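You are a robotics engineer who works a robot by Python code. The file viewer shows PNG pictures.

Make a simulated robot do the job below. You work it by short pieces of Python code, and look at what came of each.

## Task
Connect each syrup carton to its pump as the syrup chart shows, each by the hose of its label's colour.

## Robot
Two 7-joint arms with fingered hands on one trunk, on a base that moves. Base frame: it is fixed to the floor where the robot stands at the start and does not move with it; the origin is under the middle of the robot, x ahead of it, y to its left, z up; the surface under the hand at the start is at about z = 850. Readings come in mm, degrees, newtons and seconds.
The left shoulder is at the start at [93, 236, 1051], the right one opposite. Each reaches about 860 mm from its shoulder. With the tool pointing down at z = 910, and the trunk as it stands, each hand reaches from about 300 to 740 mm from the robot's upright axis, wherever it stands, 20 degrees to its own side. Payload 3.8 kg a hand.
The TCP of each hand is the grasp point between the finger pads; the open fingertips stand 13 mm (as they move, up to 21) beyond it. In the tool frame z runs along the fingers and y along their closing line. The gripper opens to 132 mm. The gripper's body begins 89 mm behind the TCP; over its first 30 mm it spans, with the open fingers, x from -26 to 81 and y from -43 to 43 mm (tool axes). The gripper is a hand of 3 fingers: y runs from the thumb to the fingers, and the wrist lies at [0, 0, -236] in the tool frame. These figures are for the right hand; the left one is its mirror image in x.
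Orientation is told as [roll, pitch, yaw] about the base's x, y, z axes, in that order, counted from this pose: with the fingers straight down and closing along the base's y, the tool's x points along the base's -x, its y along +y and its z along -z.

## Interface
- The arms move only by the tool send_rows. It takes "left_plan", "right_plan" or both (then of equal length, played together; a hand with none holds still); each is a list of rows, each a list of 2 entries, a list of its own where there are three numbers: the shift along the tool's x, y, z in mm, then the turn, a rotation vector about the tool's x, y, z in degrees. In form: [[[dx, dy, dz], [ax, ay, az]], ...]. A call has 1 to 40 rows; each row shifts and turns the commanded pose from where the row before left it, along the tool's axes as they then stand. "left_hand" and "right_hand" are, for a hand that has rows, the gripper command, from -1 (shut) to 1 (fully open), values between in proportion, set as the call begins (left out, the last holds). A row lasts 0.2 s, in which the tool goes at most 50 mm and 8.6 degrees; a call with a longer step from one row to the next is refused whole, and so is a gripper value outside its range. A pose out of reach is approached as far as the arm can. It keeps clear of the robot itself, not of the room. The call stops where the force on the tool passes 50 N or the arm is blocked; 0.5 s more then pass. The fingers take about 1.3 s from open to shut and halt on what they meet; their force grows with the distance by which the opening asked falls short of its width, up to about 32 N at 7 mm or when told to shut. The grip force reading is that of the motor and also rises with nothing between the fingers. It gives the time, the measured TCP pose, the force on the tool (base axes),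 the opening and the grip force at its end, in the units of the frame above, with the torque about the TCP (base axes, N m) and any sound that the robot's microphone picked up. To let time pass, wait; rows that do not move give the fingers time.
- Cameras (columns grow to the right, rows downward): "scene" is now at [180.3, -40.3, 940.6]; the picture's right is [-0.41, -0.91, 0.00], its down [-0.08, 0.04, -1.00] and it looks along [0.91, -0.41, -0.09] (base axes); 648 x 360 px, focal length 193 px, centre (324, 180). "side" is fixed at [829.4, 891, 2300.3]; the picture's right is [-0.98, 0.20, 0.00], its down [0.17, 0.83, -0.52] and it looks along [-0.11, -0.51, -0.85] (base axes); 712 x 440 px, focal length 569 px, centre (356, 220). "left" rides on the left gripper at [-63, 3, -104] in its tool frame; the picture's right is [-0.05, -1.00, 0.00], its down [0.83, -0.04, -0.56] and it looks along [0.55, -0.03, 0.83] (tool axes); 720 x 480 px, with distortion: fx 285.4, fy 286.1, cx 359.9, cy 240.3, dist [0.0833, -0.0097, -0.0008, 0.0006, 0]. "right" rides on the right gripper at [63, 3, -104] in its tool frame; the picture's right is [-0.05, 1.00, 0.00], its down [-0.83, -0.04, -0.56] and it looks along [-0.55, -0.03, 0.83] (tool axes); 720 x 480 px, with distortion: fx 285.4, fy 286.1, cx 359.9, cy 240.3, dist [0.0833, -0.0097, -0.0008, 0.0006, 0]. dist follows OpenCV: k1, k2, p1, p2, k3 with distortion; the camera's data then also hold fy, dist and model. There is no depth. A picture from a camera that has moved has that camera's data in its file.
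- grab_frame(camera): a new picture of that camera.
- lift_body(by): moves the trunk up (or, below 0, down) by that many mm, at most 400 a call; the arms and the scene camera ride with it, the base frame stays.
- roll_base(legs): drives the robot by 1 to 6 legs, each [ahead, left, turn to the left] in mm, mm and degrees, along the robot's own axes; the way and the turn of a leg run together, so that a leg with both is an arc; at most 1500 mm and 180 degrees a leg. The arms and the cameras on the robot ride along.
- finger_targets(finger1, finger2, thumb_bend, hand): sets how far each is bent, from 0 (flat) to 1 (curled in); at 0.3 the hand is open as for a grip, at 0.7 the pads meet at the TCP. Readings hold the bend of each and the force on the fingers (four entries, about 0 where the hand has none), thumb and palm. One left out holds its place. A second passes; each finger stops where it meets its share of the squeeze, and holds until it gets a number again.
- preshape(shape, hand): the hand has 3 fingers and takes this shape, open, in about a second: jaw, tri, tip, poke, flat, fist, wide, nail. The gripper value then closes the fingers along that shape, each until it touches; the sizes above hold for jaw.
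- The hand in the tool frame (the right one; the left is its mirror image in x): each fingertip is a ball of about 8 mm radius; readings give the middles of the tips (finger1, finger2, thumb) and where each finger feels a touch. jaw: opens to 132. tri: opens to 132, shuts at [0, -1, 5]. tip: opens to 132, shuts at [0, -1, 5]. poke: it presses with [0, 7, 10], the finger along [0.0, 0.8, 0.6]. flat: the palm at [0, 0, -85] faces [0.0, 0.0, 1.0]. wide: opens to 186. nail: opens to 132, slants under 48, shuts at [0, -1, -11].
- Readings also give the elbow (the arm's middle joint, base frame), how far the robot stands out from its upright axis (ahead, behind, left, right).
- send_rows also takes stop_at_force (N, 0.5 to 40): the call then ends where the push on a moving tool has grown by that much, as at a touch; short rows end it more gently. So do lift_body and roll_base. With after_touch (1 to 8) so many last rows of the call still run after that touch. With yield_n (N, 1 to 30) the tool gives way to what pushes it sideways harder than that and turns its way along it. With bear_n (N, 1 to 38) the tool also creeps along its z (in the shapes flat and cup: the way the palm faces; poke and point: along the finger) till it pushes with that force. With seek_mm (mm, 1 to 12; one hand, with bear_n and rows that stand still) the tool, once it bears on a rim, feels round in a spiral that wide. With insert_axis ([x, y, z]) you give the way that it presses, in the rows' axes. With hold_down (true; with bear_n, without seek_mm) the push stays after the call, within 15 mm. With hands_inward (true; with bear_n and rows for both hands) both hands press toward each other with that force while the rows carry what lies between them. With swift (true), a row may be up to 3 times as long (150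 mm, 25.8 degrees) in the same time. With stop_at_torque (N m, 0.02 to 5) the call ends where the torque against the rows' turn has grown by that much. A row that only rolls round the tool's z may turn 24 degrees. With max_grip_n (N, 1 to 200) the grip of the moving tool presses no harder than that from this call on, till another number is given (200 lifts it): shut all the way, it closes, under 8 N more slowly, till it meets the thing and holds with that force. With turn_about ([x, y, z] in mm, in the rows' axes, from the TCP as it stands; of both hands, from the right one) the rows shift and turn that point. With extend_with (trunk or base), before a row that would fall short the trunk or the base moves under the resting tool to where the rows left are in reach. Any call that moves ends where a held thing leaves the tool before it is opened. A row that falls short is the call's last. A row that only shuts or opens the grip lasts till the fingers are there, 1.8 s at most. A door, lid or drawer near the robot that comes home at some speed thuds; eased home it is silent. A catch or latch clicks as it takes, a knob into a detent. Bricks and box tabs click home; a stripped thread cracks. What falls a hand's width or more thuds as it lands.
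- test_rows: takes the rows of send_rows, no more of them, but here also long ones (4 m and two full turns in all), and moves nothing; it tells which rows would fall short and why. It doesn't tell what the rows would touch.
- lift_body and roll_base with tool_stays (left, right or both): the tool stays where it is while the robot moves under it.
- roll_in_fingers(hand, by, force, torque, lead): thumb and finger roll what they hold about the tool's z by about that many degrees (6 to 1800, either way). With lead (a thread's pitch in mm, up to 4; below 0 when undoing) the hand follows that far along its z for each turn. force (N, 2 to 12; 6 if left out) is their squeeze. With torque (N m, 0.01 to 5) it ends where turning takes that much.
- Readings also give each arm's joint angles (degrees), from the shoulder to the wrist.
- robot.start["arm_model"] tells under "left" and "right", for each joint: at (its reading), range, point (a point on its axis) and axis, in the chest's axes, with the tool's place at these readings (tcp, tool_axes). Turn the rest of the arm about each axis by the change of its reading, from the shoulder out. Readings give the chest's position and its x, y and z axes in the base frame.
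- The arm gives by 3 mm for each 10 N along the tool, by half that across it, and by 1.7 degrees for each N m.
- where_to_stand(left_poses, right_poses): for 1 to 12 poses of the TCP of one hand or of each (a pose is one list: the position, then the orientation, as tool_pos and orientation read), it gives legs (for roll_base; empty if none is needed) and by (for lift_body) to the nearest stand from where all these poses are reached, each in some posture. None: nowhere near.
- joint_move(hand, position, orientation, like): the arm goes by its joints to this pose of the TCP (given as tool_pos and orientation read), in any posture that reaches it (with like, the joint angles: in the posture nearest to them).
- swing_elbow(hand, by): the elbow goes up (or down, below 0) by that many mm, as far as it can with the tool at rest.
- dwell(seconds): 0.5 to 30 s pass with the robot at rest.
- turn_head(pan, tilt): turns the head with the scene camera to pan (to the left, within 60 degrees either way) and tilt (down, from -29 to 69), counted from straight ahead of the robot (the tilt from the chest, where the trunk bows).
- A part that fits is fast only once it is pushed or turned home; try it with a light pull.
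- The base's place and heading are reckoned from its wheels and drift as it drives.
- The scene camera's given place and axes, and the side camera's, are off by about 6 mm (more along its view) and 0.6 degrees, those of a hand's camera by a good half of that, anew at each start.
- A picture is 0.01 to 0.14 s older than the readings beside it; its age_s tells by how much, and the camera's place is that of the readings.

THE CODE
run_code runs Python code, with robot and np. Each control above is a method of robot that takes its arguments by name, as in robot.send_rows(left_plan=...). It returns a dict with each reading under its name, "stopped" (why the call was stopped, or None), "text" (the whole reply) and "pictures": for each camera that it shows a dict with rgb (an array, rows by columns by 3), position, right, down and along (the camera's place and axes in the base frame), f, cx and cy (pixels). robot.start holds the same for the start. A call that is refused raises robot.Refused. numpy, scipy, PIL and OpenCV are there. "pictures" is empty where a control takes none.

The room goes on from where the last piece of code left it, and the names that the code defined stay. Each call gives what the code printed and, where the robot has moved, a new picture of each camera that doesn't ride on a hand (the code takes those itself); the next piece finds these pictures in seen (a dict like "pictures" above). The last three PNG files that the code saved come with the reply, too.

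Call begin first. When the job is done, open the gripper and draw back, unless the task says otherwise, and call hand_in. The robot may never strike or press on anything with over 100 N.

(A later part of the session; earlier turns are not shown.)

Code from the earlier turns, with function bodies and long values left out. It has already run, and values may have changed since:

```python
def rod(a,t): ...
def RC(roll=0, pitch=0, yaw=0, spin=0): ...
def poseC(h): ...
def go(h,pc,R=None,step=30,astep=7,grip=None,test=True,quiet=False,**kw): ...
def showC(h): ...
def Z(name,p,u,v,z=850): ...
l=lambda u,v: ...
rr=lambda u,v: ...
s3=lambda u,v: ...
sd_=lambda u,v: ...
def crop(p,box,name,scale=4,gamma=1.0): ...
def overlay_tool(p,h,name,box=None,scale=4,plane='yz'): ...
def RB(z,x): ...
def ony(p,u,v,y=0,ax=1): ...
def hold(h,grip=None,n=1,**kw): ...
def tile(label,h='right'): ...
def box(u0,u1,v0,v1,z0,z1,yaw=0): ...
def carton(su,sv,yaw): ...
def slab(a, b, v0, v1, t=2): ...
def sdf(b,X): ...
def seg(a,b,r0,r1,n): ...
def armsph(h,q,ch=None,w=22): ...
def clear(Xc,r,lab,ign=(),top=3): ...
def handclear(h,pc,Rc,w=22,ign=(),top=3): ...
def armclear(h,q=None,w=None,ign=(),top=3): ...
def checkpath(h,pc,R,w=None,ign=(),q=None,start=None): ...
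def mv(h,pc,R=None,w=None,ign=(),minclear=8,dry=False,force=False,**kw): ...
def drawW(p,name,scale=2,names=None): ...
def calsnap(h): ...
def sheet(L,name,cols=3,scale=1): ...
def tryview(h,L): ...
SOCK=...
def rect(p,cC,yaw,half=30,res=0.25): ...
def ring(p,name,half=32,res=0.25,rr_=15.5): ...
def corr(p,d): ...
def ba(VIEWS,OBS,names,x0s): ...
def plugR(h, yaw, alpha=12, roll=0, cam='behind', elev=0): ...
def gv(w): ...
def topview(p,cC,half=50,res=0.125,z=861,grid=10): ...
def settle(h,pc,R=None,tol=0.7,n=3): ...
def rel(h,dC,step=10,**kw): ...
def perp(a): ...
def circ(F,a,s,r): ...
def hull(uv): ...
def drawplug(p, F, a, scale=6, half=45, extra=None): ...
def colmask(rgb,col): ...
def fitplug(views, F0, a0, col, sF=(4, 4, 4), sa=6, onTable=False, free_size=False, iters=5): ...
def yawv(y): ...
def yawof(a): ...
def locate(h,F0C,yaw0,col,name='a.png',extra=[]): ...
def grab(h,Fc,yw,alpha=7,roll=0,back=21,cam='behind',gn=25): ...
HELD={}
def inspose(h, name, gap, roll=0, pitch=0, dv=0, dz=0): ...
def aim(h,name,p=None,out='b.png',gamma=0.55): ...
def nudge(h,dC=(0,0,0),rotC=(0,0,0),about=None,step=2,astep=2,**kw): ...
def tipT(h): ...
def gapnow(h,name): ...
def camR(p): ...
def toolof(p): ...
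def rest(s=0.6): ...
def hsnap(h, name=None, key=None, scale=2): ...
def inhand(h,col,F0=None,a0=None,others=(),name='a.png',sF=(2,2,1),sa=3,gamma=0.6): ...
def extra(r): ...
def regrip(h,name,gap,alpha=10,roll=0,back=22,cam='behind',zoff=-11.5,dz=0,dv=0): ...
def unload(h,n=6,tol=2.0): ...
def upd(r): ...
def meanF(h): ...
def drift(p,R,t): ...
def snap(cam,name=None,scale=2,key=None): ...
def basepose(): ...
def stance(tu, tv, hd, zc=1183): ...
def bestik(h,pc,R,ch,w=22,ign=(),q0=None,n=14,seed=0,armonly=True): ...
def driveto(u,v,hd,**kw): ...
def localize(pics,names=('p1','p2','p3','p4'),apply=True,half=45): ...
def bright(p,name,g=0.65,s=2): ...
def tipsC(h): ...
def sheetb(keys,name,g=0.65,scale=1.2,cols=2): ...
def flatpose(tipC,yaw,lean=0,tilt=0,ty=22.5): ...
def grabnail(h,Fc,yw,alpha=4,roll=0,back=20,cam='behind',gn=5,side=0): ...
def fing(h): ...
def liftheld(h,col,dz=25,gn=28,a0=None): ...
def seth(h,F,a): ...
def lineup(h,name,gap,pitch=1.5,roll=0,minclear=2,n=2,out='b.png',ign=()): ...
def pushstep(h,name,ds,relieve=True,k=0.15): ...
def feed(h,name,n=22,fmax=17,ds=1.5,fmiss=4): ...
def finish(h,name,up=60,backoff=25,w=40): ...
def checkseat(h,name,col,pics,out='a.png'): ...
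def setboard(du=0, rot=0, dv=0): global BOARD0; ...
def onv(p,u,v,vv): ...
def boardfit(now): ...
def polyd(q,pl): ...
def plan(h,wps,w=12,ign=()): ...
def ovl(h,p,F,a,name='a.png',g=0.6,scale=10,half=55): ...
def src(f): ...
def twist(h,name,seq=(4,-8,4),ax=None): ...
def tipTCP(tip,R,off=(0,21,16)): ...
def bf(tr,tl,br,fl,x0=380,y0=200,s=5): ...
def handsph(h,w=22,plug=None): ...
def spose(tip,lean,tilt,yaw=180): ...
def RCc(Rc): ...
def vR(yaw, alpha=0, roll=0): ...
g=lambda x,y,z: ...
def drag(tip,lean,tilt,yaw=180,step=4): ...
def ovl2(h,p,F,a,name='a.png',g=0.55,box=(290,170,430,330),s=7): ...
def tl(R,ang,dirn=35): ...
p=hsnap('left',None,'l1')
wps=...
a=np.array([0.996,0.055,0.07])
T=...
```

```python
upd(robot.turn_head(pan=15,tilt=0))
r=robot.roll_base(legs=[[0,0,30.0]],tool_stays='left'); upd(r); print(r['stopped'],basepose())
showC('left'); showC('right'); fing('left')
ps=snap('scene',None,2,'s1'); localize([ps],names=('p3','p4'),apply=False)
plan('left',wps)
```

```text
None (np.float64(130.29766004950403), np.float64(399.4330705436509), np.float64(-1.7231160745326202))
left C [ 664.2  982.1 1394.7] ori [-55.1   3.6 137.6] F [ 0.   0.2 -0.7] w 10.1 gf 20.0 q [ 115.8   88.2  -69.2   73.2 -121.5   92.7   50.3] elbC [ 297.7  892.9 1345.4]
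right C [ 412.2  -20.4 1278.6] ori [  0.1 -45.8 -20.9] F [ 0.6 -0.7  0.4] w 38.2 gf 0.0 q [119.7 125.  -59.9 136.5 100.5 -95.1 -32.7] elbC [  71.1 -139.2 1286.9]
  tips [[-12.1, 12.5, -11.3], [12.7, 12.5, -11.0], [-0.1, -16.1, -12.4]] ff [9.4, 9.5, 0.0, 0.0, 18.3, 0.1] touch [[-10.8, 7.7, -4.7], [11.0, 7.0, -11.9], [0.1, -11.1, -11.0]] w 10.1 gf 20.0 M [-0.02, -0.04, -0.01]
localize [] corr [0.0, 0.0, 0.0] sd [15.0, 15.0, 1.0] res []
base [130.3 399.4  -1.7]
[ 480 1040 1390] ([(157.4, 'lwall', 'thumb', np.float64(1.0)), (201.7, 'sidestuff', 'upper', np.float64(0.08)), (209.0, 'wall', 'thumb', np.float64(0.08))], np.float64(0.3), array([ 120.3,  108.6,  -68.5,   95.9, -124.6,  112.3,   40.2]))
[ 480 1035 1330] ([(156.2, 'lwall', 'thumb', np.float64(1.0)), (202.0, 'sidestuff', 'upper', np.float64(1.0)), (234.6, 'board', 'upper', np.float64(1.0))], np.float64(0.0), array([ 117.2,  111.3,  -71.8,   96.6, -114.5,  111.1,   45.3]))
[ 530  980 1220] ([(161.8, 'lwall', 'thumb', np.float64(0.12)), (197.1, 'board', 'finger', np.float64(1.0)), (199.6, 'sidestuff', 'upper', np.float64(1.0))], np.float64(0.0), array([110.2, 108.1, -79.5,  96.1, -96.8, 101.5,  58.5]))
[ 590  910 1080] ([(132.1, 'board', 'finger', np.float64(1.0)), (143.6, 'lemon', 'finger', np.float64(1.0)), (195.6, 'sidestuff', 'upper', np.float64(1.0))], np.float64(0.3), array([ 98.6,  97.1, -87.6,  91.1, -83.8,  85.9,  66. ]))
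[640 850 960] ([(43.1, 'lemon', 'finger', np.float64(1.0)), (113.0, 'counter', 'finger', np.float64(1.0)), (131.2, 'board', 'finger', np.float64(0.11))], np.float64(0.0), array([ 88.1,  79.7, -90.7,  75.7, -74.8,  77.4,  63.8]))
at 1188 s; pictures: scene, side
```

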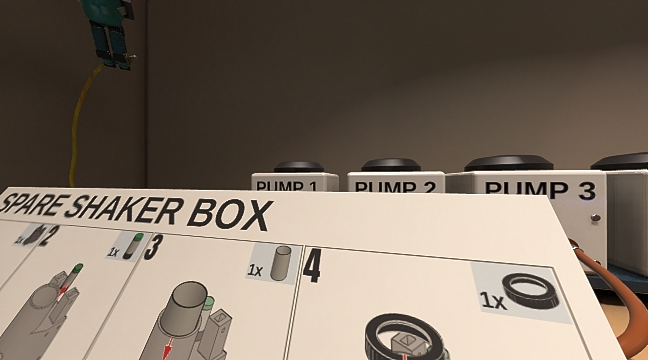

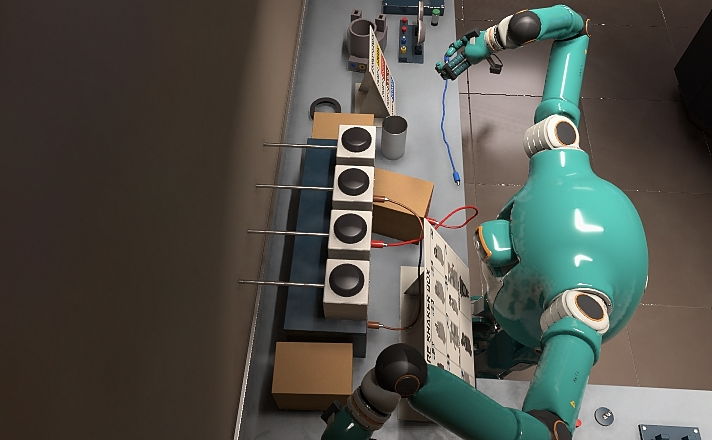

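```python
mv('left',*wps[0],w=12,step=10,astep=3,stop_at_force=3); rest(3.0)
for pc,R in wps[1:]: mv('left',pc,R,w=12,step=12,astep=3,stop_at_force=3,quiet=True)
rest(1.0); fing('left'); showC('left')
p=hsnap('left',None,'l1'); bright(p,'a.png')
ovl2('left',p,(18,1.2,-17),(0.9,0.03,-0.42),name='b.png',box=(290,170,440,320))
```

```text
check [(157.4, 'lwall', 'thumb', np.float64(1.0)), (201.7, 'sidestuff', 'upper', np.float64(0.08)), (209.0, 'wall', 'thumb', np.float64(0.08))] 0.3 
left C [ 475.  1039.4 1392.6] ori [-54.2 -11.7 146.2] F [-0.1  0.5 -0.2] w 10.2 gf 20.1 q [ 117.5  109.2  -64.6   96.1 -124.3  112.7   39.8] elbC [ 187.7  935.7 1320.5]
  tips [[-12.1, 12.5, -11.3], [12.7, 12.5, -11.0], [-0.6, -15.5, -12.7]] ff [8.5, 9.8, 0.0, 0.0, 18.3, 0.1] touch [[-10.1, 7.1, -5.9], [10.6, 7.6, -12.2], [0.3, -11.1, -9.8]] w 10.0 gf 19.7 M [-0.01, -0.01, -0.01]
left C [638.1 850.5 961.3] ori [  0.    0.  139.8] F [-0.5 -0.5  0. ] w 10.0 gf 19.7 q [ 82.3  79.8 -82.   76.1 -78.4  80.4  64.5] elbC [ 346.7  895.5 1244.3]
at 1226 s; pictures: scene, side, a.png, b.png
```

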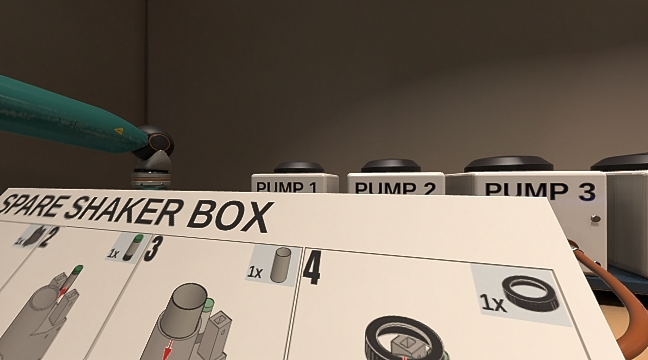

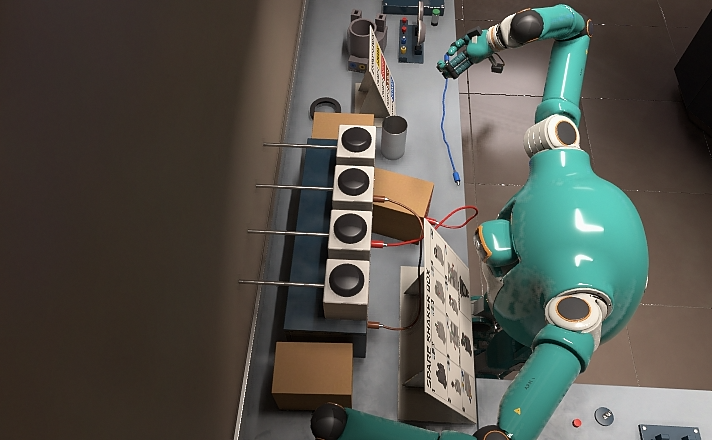

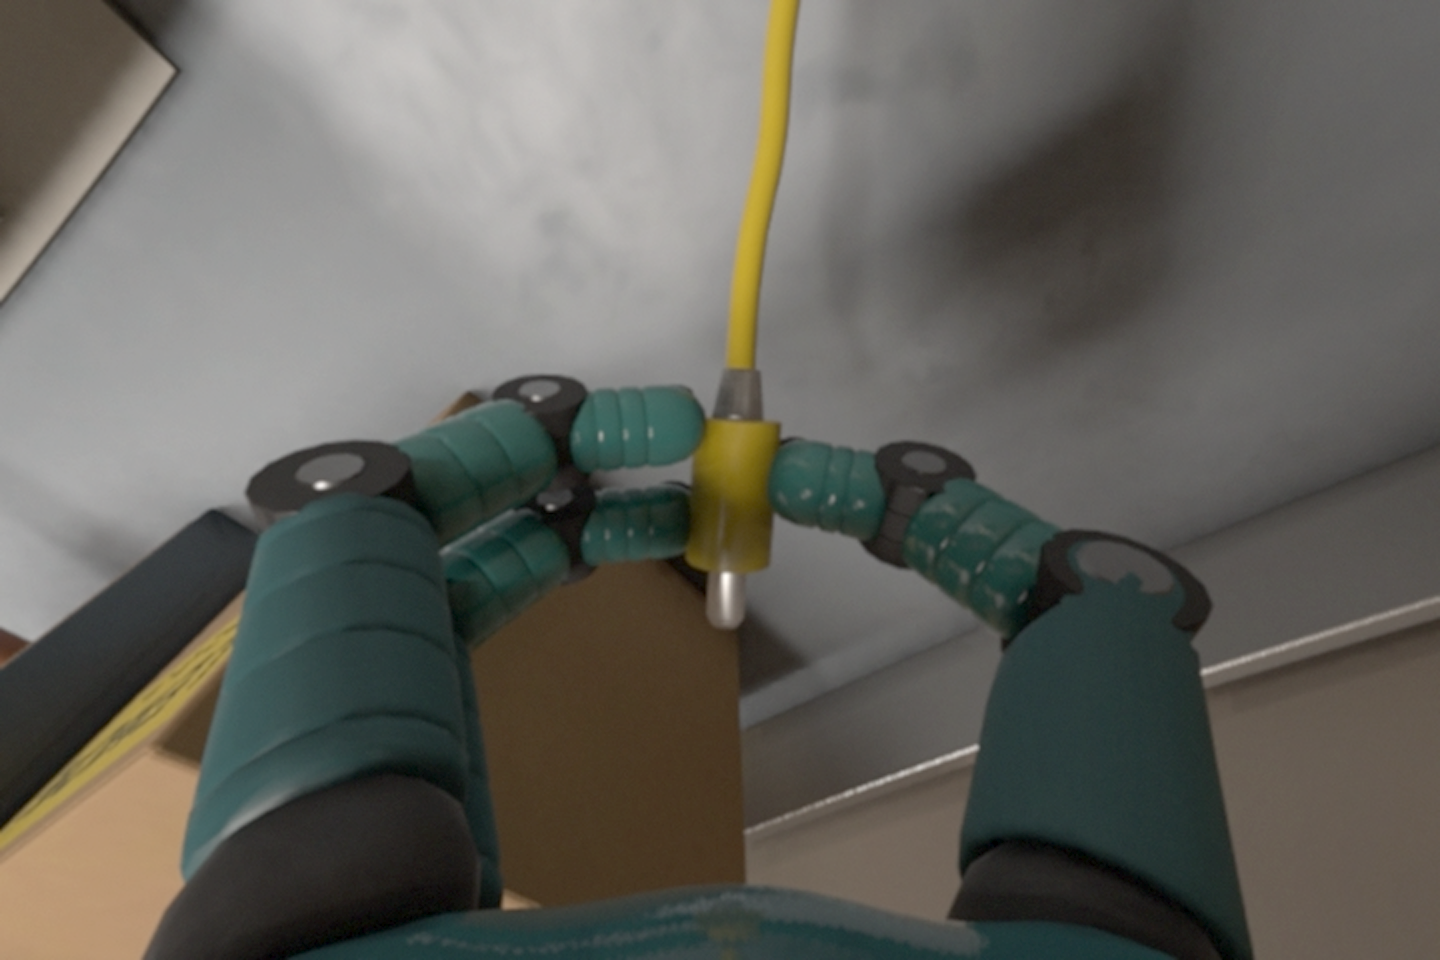

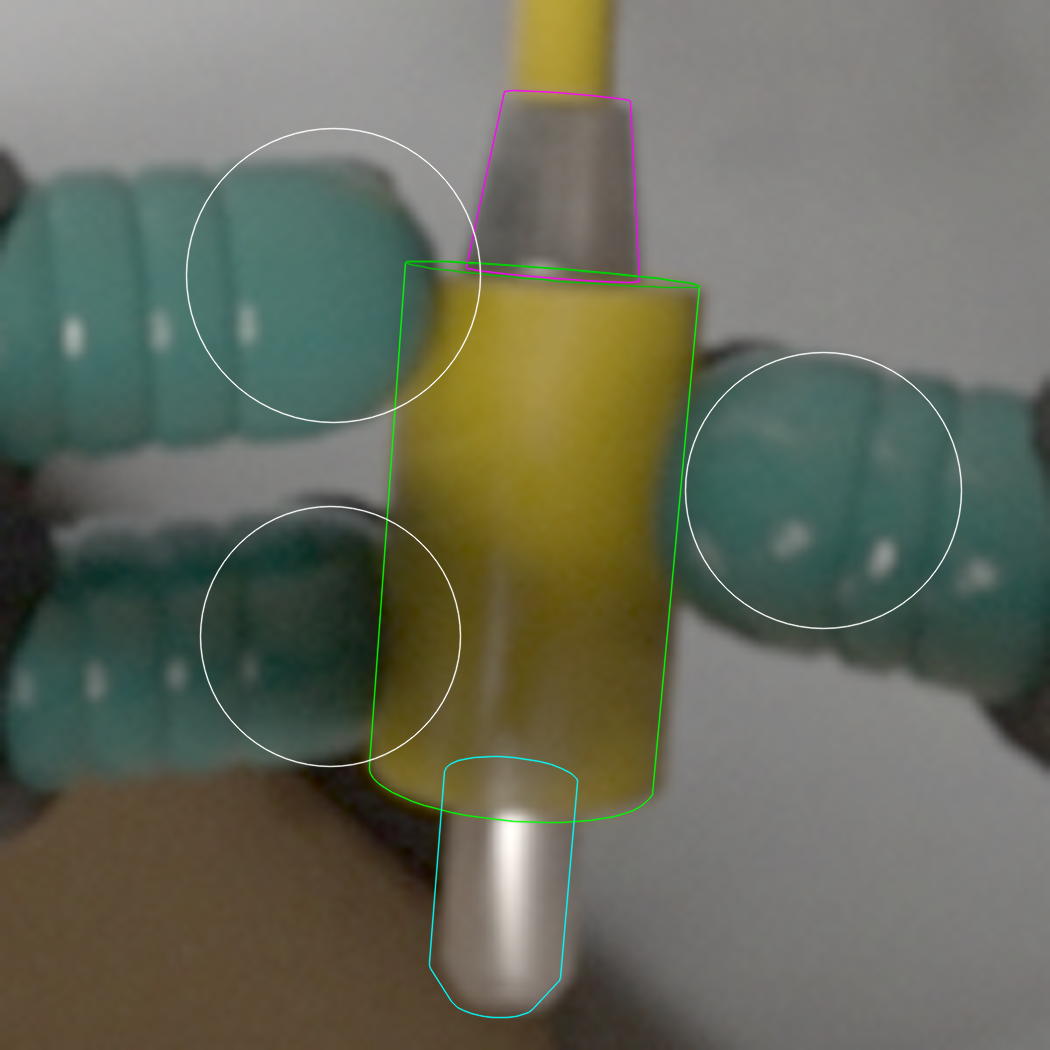

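```python
Rg=vR(320,4)
mv('left',[648,850,880],Rg,w=12,step=12,stop_at_force=3,quiet=True)
go('left',[650,848,854],Rg,test=False,step=4,stop_at_force=3,quiet=True)
hold('left',-1,2,max_grip_n=4)
go('left',[650,848,849.5],Rg,test=False,step=2,stop_at_force=3,quiet=True)
hold('left',gv(20),3); hold('left',gv(29),3); rest(1.0); showC('left')
p=hsnap('left',None,'l1'); bright(p,'a.png')
nudge('left',(0,0,42),step=6,quiet=True); rest(1.0)
p=hsnap('left',None,'l1'); bright(p,'b.png')
```

```text
STOPPED: stopped in row 3 (left hand): the force on the tool changed by as much as was asked; the commanded pose now lies on the row's line, as far along as the tool got
left C [652.9 849.1 858.9] ori [ -0.3   4.2 139.8] F [-0.2 -0.6  0.7] w 27.6 gf 0.1 q [ 73.   74.4 -84.1  71.4 -78.2  65.4  61.5] elbC [ 358.6  891.2 1195.4]
at 1240 s; pictures: scene, side, a.png, b.png
```

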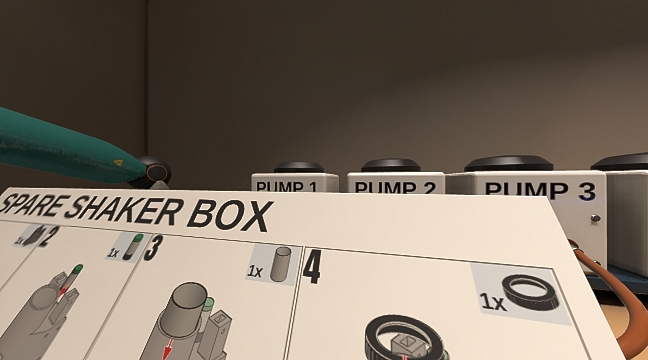

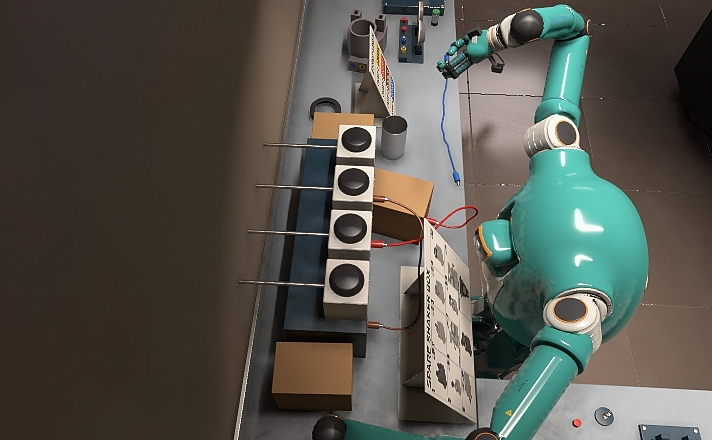

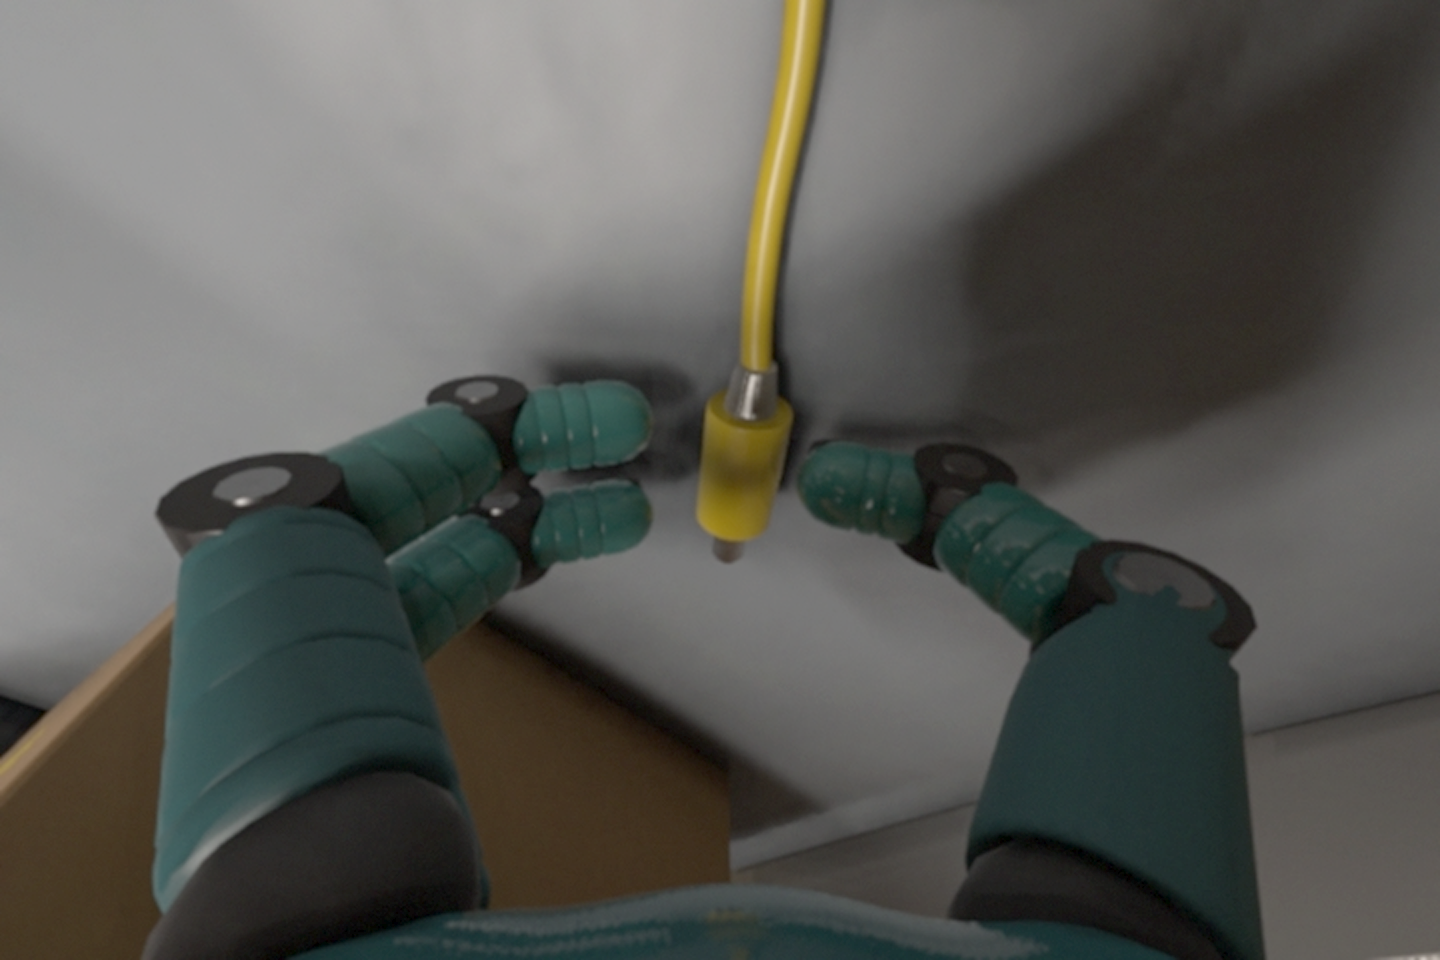

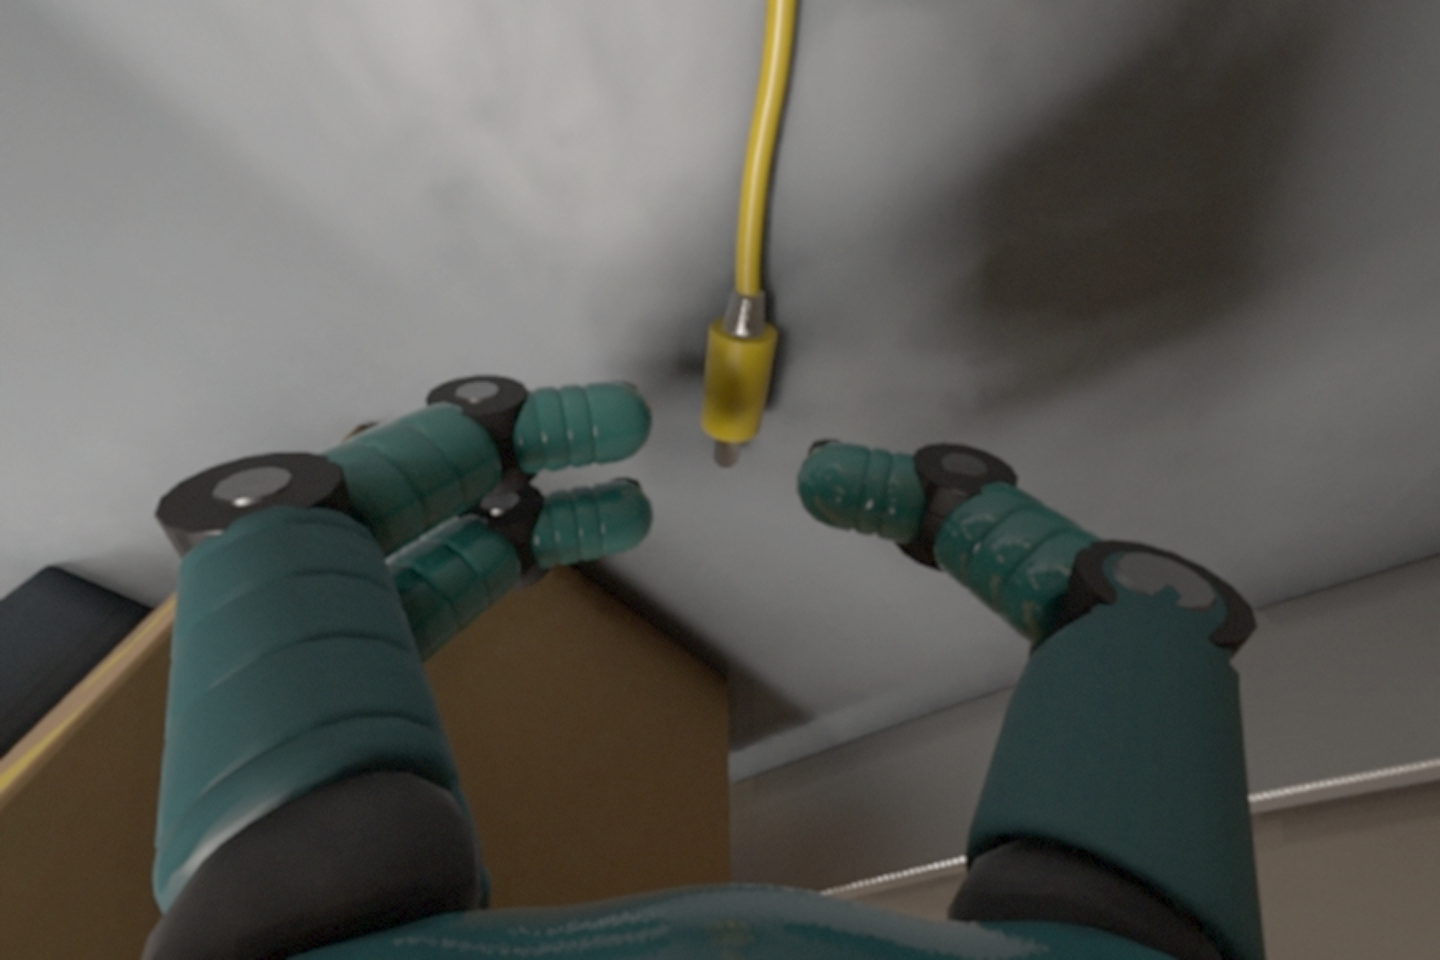

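```python
mv('left',[600,860,1150],vR(-20,0),w=28,step=30,quiet=True)
mv('left',[500,920,1180],vR(30,-8),w=28,step=30)
rest(0.6); pb=hsnap('left',None,'lb'); bright(pb,'a.png',g=0.7)
mv('left',[540,700,1210],vR(-25,5),w=28,step=30)
rest(0.6); pa=hsnap('left',None,'la'); pr=hsnap('right',None,'ra')
localize([pa,pr],names=('p1','p3','p4'))
pa=hsnap('left',None,'la'); drawW(pa,'b.png')
```

```text
check [(134.2, 'board', 'finger', np.float64(0.33)), (168.2, 'lemon', 'finger', np.float64(0.08)), (197.1, 'sidestuff', 'upper', np.float64(0.08))] 0.2 
left C [ 499.7  921.7 1182.5] ori [   0.1   -7.8 -149.9] F [ 0.1 -0.2  0.3] w 27.6 gf 0.0 q [102.4  99.7 -77.1  76.9 -70.7 115.6 125.4] elbC [ 245.7  926.4 1310.3]
  check [(106.9, 'board', 'finger', np.float64(0.6)), (120.5, 'pump1', 'finger', np.float64(1.0)), (125.6, 'dome1', 'finger', np.float64(1.0))] 0.1 
left C [ 541.4  700.6 1208.1] ori [ -0.1   5.3 155. ] F [ 0.7 -0.3  1. ] w 27.6 gf 0.1 q [110.9  86.4 -71.9 101.  -65.  103.9 110. ] elbC [ 311.1  887.9 1333.1]
localize [] corr [0.0, 0.0, 0.0] sd [15.0, 15.0, 1.0] res []
base [130.3 399.4  -1.7]
at 1250 s; pictures: scene, side, a.png, b.png
```

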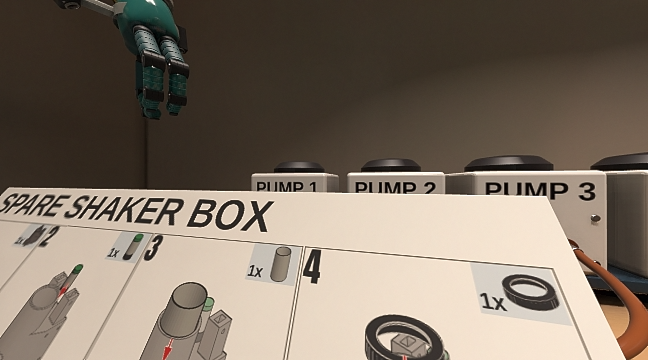

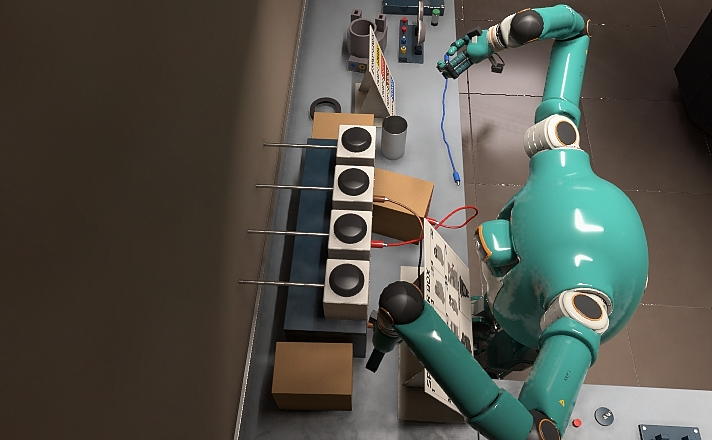

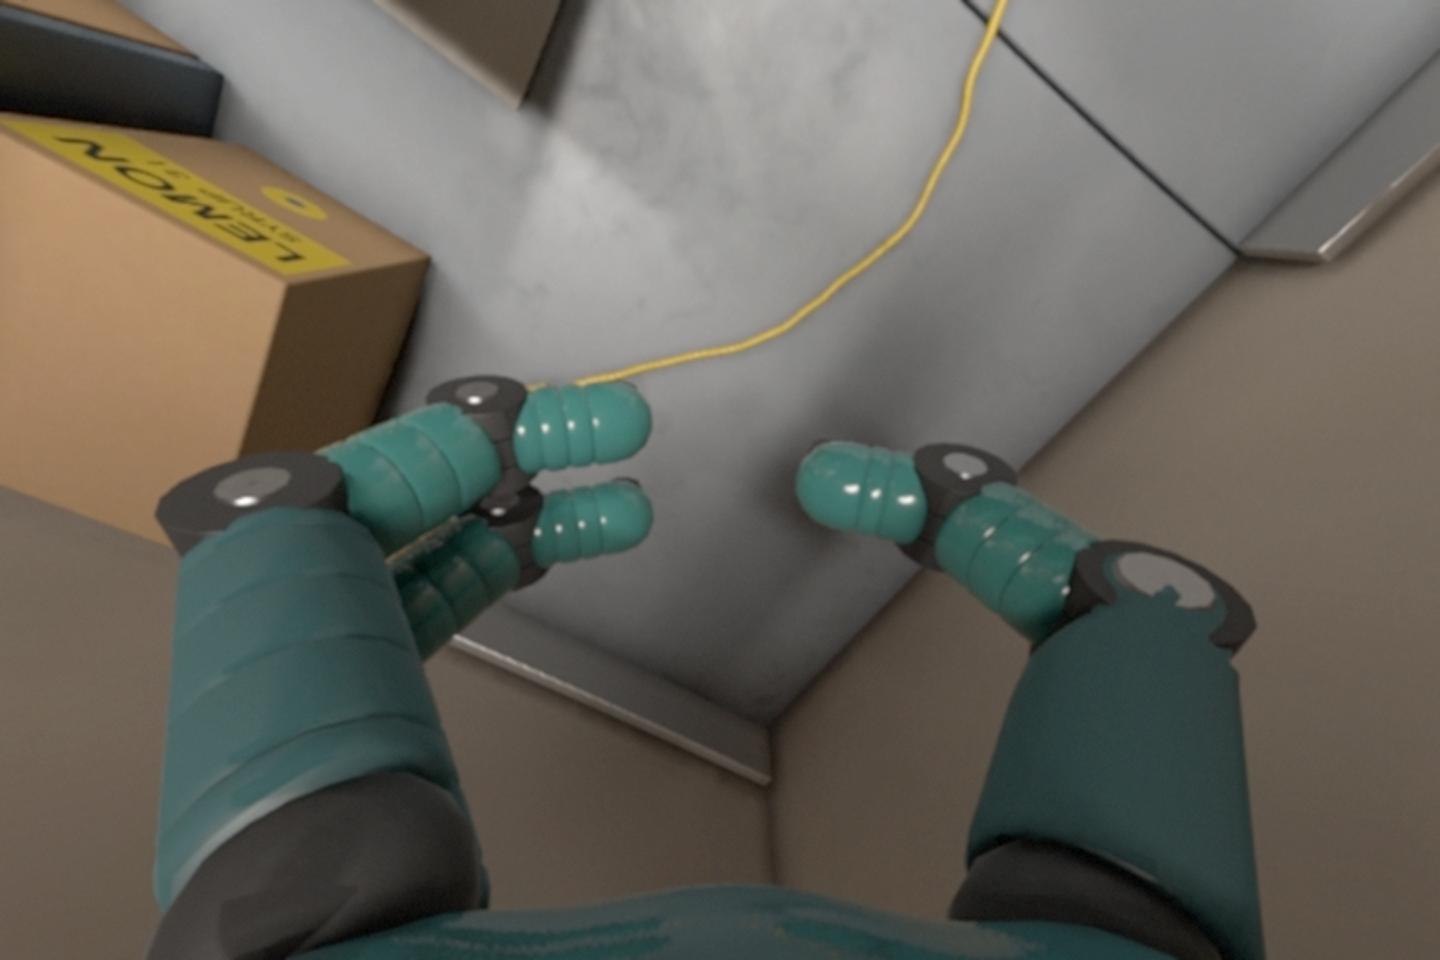

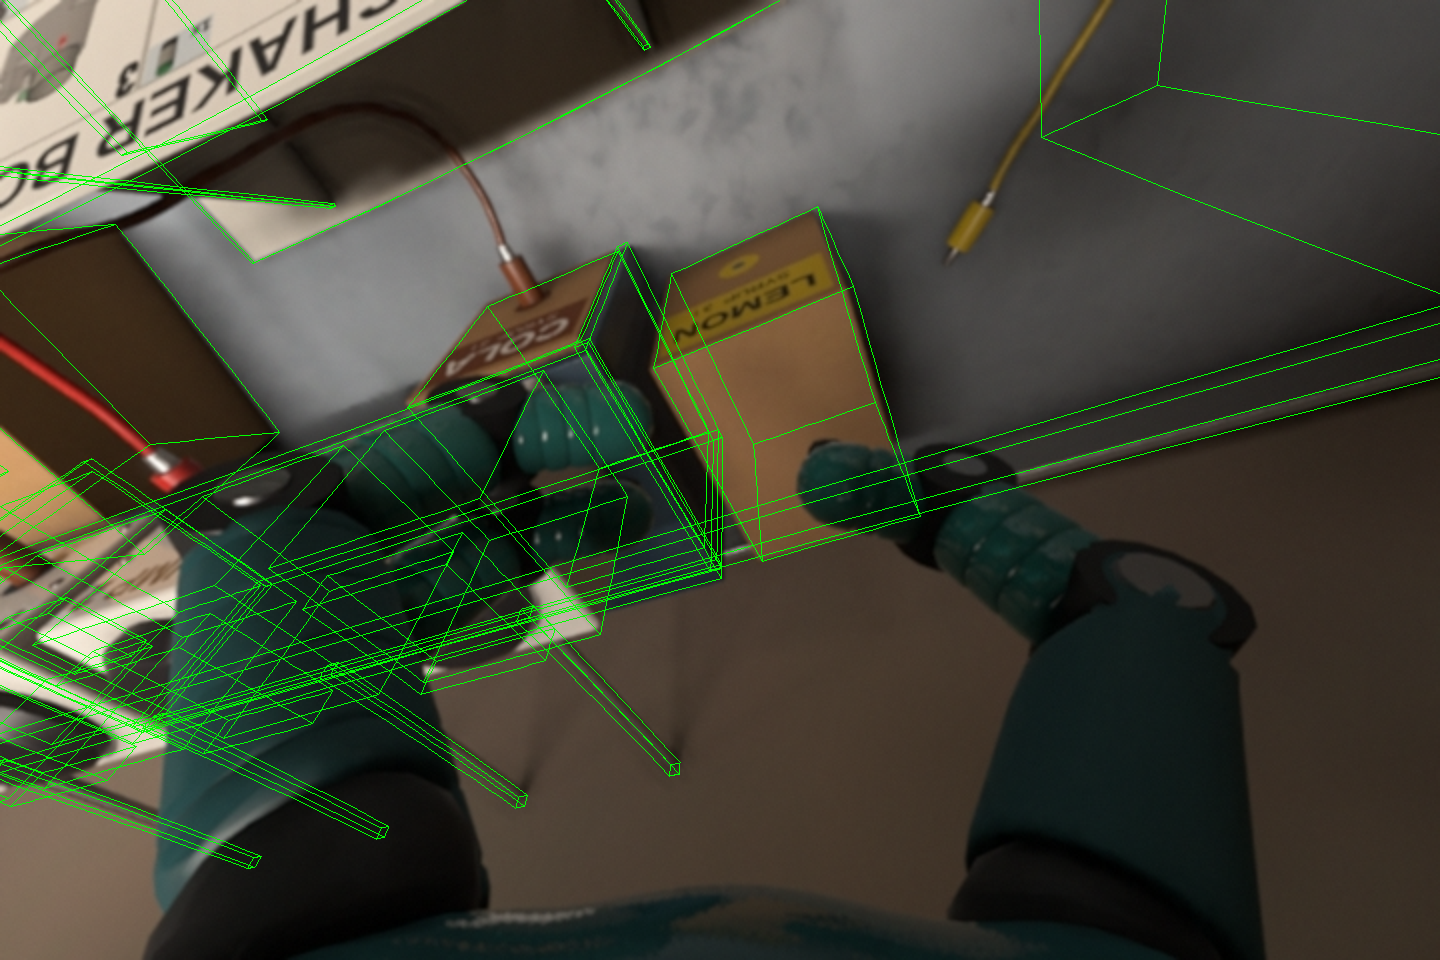

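```python
p=pb; print([g(x,y,853).tolist() for x,y in [(1003,2),(960,130),(905,232),(780,330),(600,378)]])
upd(robot.turn_head(pan=60,tilt=15)); s=snap('scene','a.png',2,'s1')
```

```text
[[289.8, 981.7, 853.0], [347.1, 1005.6, 853.0], [409.7, 1016.0, 853.0], [510.9, 981.6, 853.0], [618.9, 884.0, 853.0]]
at 1251 s; pictures: scene, side, a.png
```

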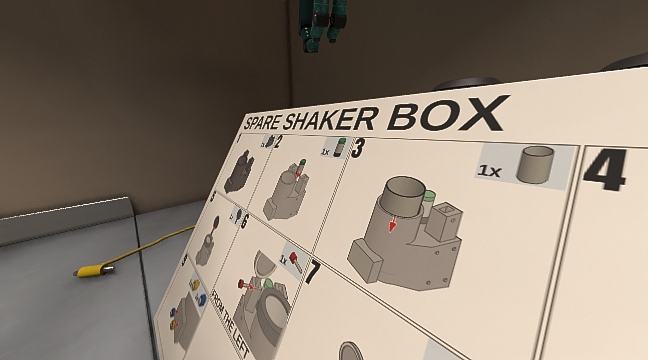

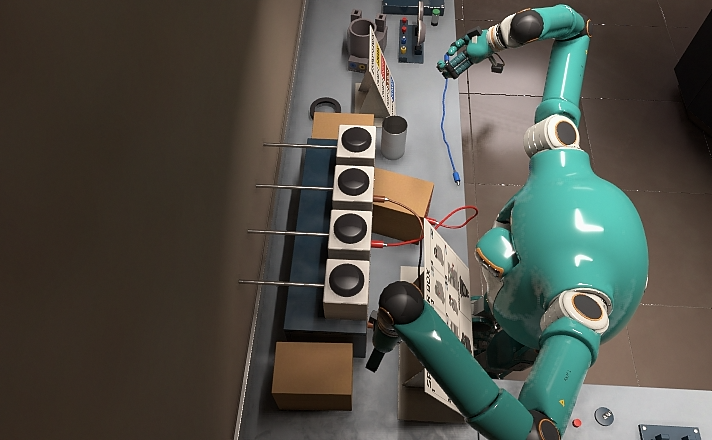

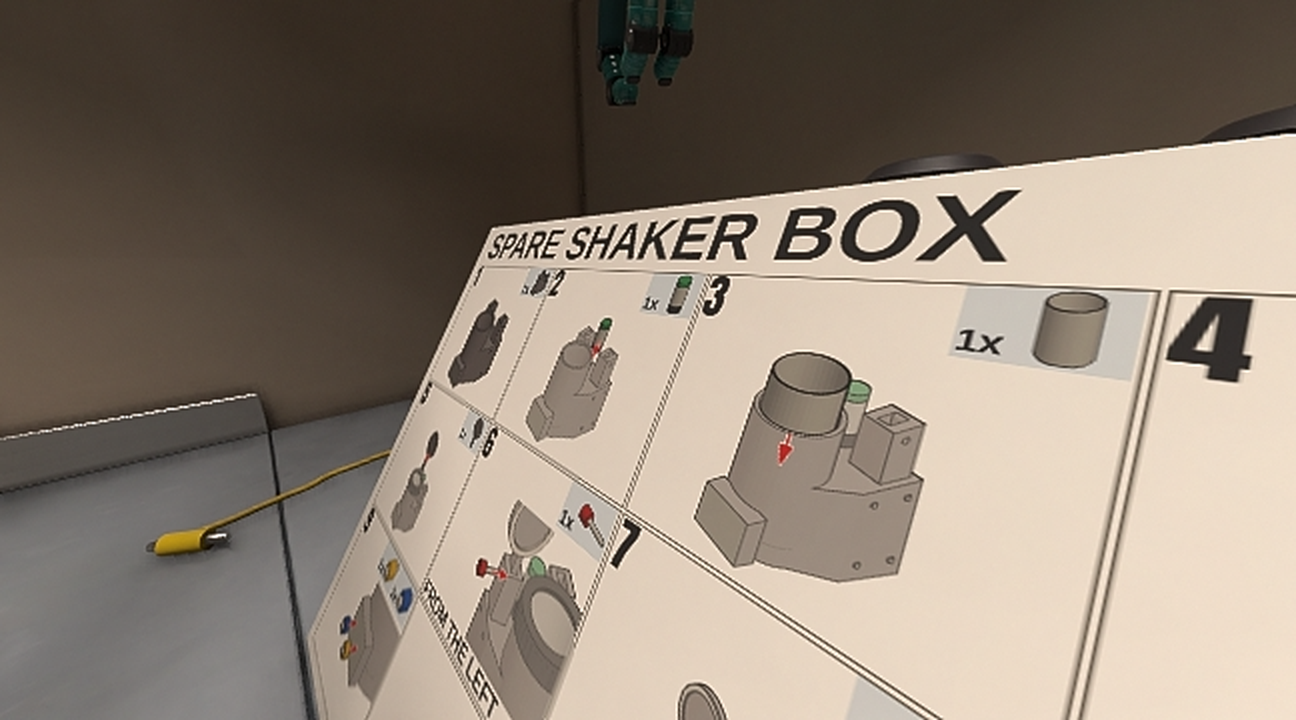

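```python
upd(robot.turn_head(pan=60,tilt=5))
mv('left',[600,850,1150],vR(-35,4),w=28,step=30,quiet=True)
mv('left',[648,850,895],vR(-43,4),w=28,step=25,stop_at_force=4)
rest(0.8)
Fc,yw=locate('left',np.array([666,835,858.7]),-45,'yellow',name='b.png')
# the left camera reads 2.4 mm toward tool +y
t,Rg=poseC('left'); Ft=Fc-Rg[:,1]*2.4
grabnail('left',Ft,yw,alpha=4,back=18.5)
t,Rg=poseC('left'); print('geom',np.round(Rg.T@(Fc-t),1))
nudge('left',(0,0,12),step=4,stop_at_force=5,quiet=True); hold('left',-1,2,max_grip_n=12); hold('left',-1,2,max_grip_n=20); fing('left')
rest(0.5); p=hsnap('left',None,'l1')
ovl2('left',p,(18.7,0.8,-10.3),(0.996,0.03,0.07),name='a.png',box=(290,170,440,320))
```

```text
check [(41.4, 'lemon', 'finger', np.float64(0.76)), (47.1, 'counter', 'finger', np.float64(1.0)), (109.4, 'board', 'fore', np.float64(1.0))] 0.3 
left C [643.6 853.3 892.5] ori [ -0.2   3.7 137.3] F [-0.2  0.3  0.5] w 27.6 gf 0.0 q [ 75.7  78.  -83.8  74.9 -77.5  68.7  59.8] elbC [ 349.3  898.2 1215.6]
fit n [34] rms 0.38 sd [0.2 0.2 0.2 0.6 0.2] L,r 30.01 8.46
plug front [666.4 835.3 858.7] yaw -44.0
left C [654.5 848.  859.2] ori [  0.1   4.3 135.8] F [ 1.  -0.7  0.3] w 27.6 gf 0.0 q [ 73.   73.8 -83.8  70.  -77.5  65.9  56.6] elbC [ 360.2  889.4 1194.7]
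left C [653.9 847.9 846.5] ori [  0.    3.8 136.3] F [-0.3 -1.1  2.9] w 28.0 gf 0.0 q [ 72.1  72.6 -84.1  68.8 -77.8  65.3  56.9] elbC [ 366.2  886.  1189. ]
  tips [[-11.3, 21.0, -11.5], [11.5, 22.7, -10.5], [0.5, -24.3, -12.2]] ff [2.9, 0.2, 0.0, 0.0, 0.4, 0.0] touch [[-15.5, 17.3, -4.5], None, [-5.1, -18.0, -2.3]] w 28.0 gf 0.0 M [0.04, 0.05, -0.02]
left C [653.9 847.7 846.1] ori [ -0.1   3.8 136.3] F [-0.7  0.8  3.9] w 14.4 gf 4.8 q [ 72.1  72.6 -84.1  68.9 -77.9  65.2  57. ] elbC [ 363.1  888.1 1187.2]
  tips [[-12.4, 14.6, -12.2], [12.0, 13.5, -10.2], [0.1, -16.7, -11.6]] ff [4.2, 2.3, 0.0, 0.0, 5.6, 0.0] touch [[-14.4, 8.2, -7.2], [11.0, 7.1, -11.2], [-1.4, -10.5, -10.5]] w 14.4 gf 4.8 M [-0.0, 0.04, 0.01]
geom [ 18.4   0.3 -11.5]
  tips [[-11.8, 13.0, -12.1], [12.3, 12.4, -11.6], [0.8, -16.1, -11.8]] ff [8.1, 8.8, 0.1, 0.0, 17.1, 0.1] touch [[-9.8, 8.1, -12.3], [11.2, 7.4, -11.4], [0.1, -10.5, -12.5]] w 12.1 gf 19.5 M [0.05, 0.0, -0.01]
at 1278 s; pictures: scene, side, b.png, a.png
```

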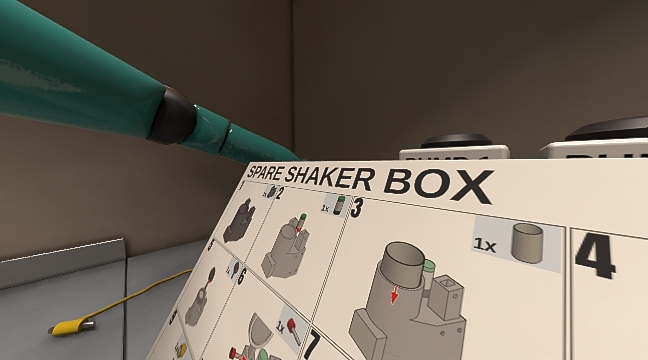

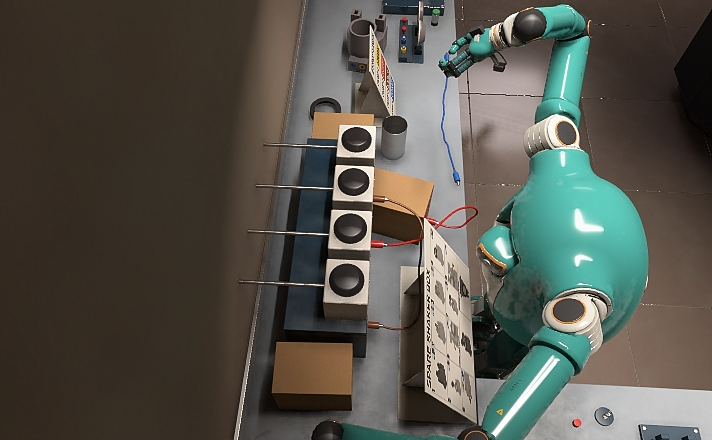

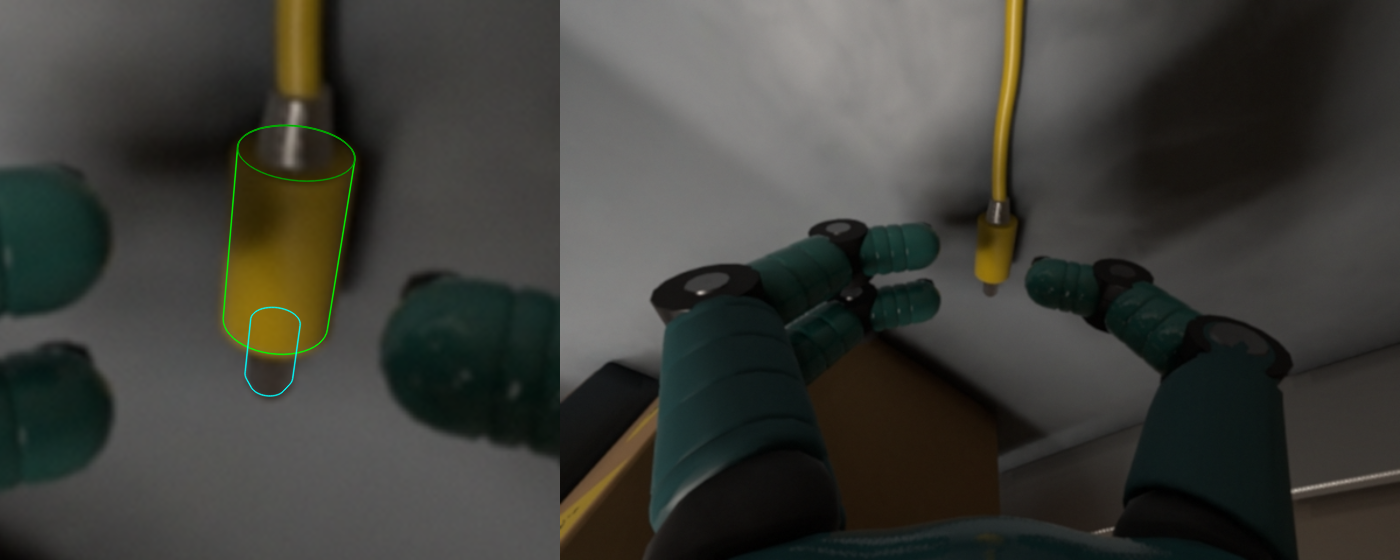

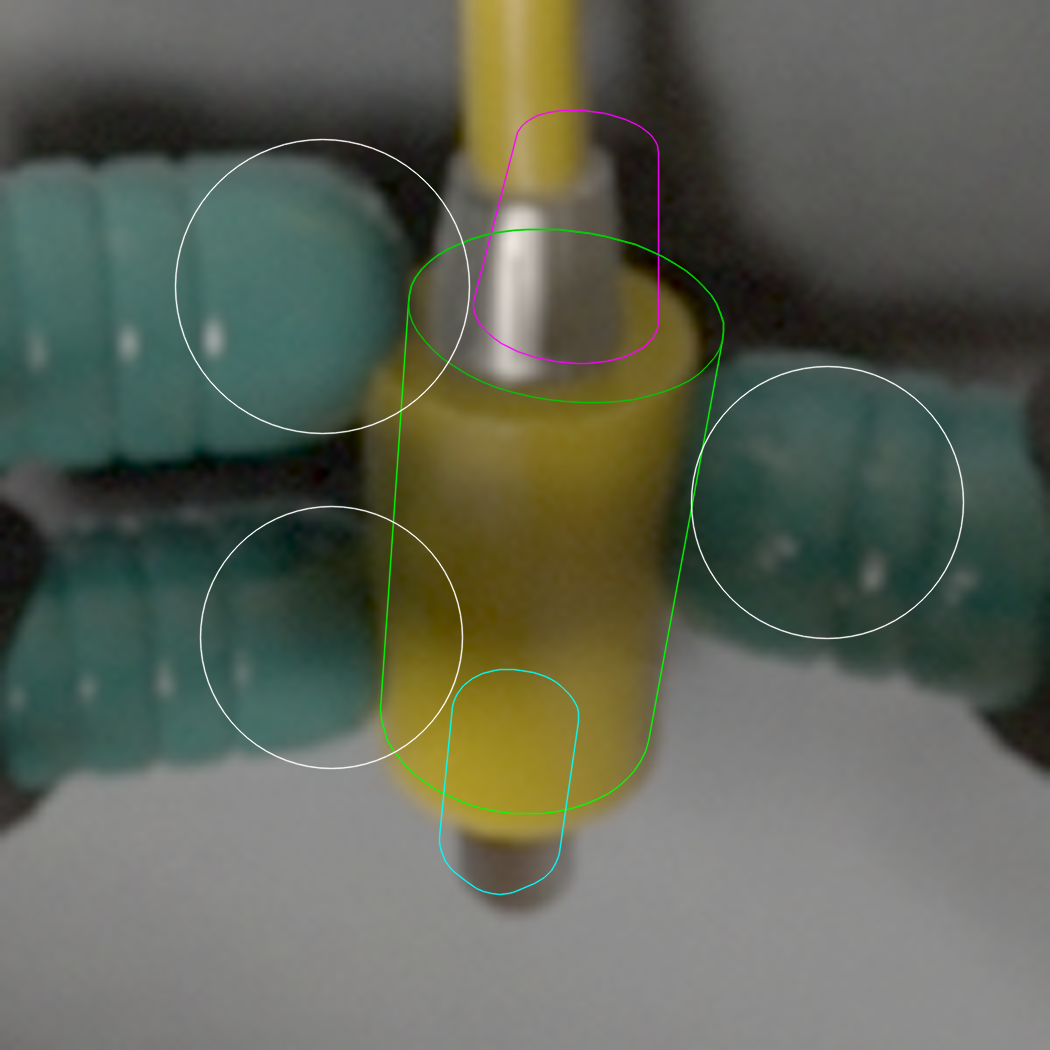

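```python
a=np.array([0.997,-0.045,0.07]); seth('left',np.array([19.8,0.6,-11.3]),a/np.linalg.norm(a))
mv('left',[700,865,885],vR(-25,6),w=12,step=10,stop_at_force=3,quiet=True)
mv('left',[785,880,900],vR(-10,12),w=12,step=8,stop_at_force=3)
rest(1.0); fing('left')
upd(robot.turn_head(pan=60,tilt=15)); s=snap('scene',None,2,'s1'); crop(s,(40,180,240,320),'a.png',scale=6,gamma=0.7)
p=hsnap('left',None,'l1'); ovl2('left',p,*HELD['left'],name='b.png',box=(290,170,440,320))
```

```text
check [(-7.6, 'board', 'upper', np.float64(1.0)), (38.4, 'counter', 'finger', np.float64(0.2)), (53.1, 'lemon', 'finger', np.float64(0.2))] 6.9 left hand would fall short: row 3 (row 3: the arm is stretched; short by 17.0 mm and 3.0 degrees; the last pose is in reach with the trunk moved by -100.0 mm; with extend_with the robot looks for a place from which the rows are in reach)
Traceback (most recent call last):
  File "code169", line 3, in <module>
    mv('left',[785,880,900],vR(-10,12),w=12,step=8,stop_at_force=3)
    ~~^^^^^^^^^^^^^^^^^^^^^^^^^^^^^^^^^^^^^^^^^^^^^^^^^^^^^^^^^^^^^
  File "code17", line 82, in mv
    if (not ok or c[0][0]<minclear) and not force: raise RuntimeError('move refused by my check')
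                                                   ^^^^^^^^^^^^^^^^^^^^^^^^^^^^^^^^^^^^^^^^^^^^^^
RuntimeError: move refused by my check
at 1281 s; pictures: scene, side
```

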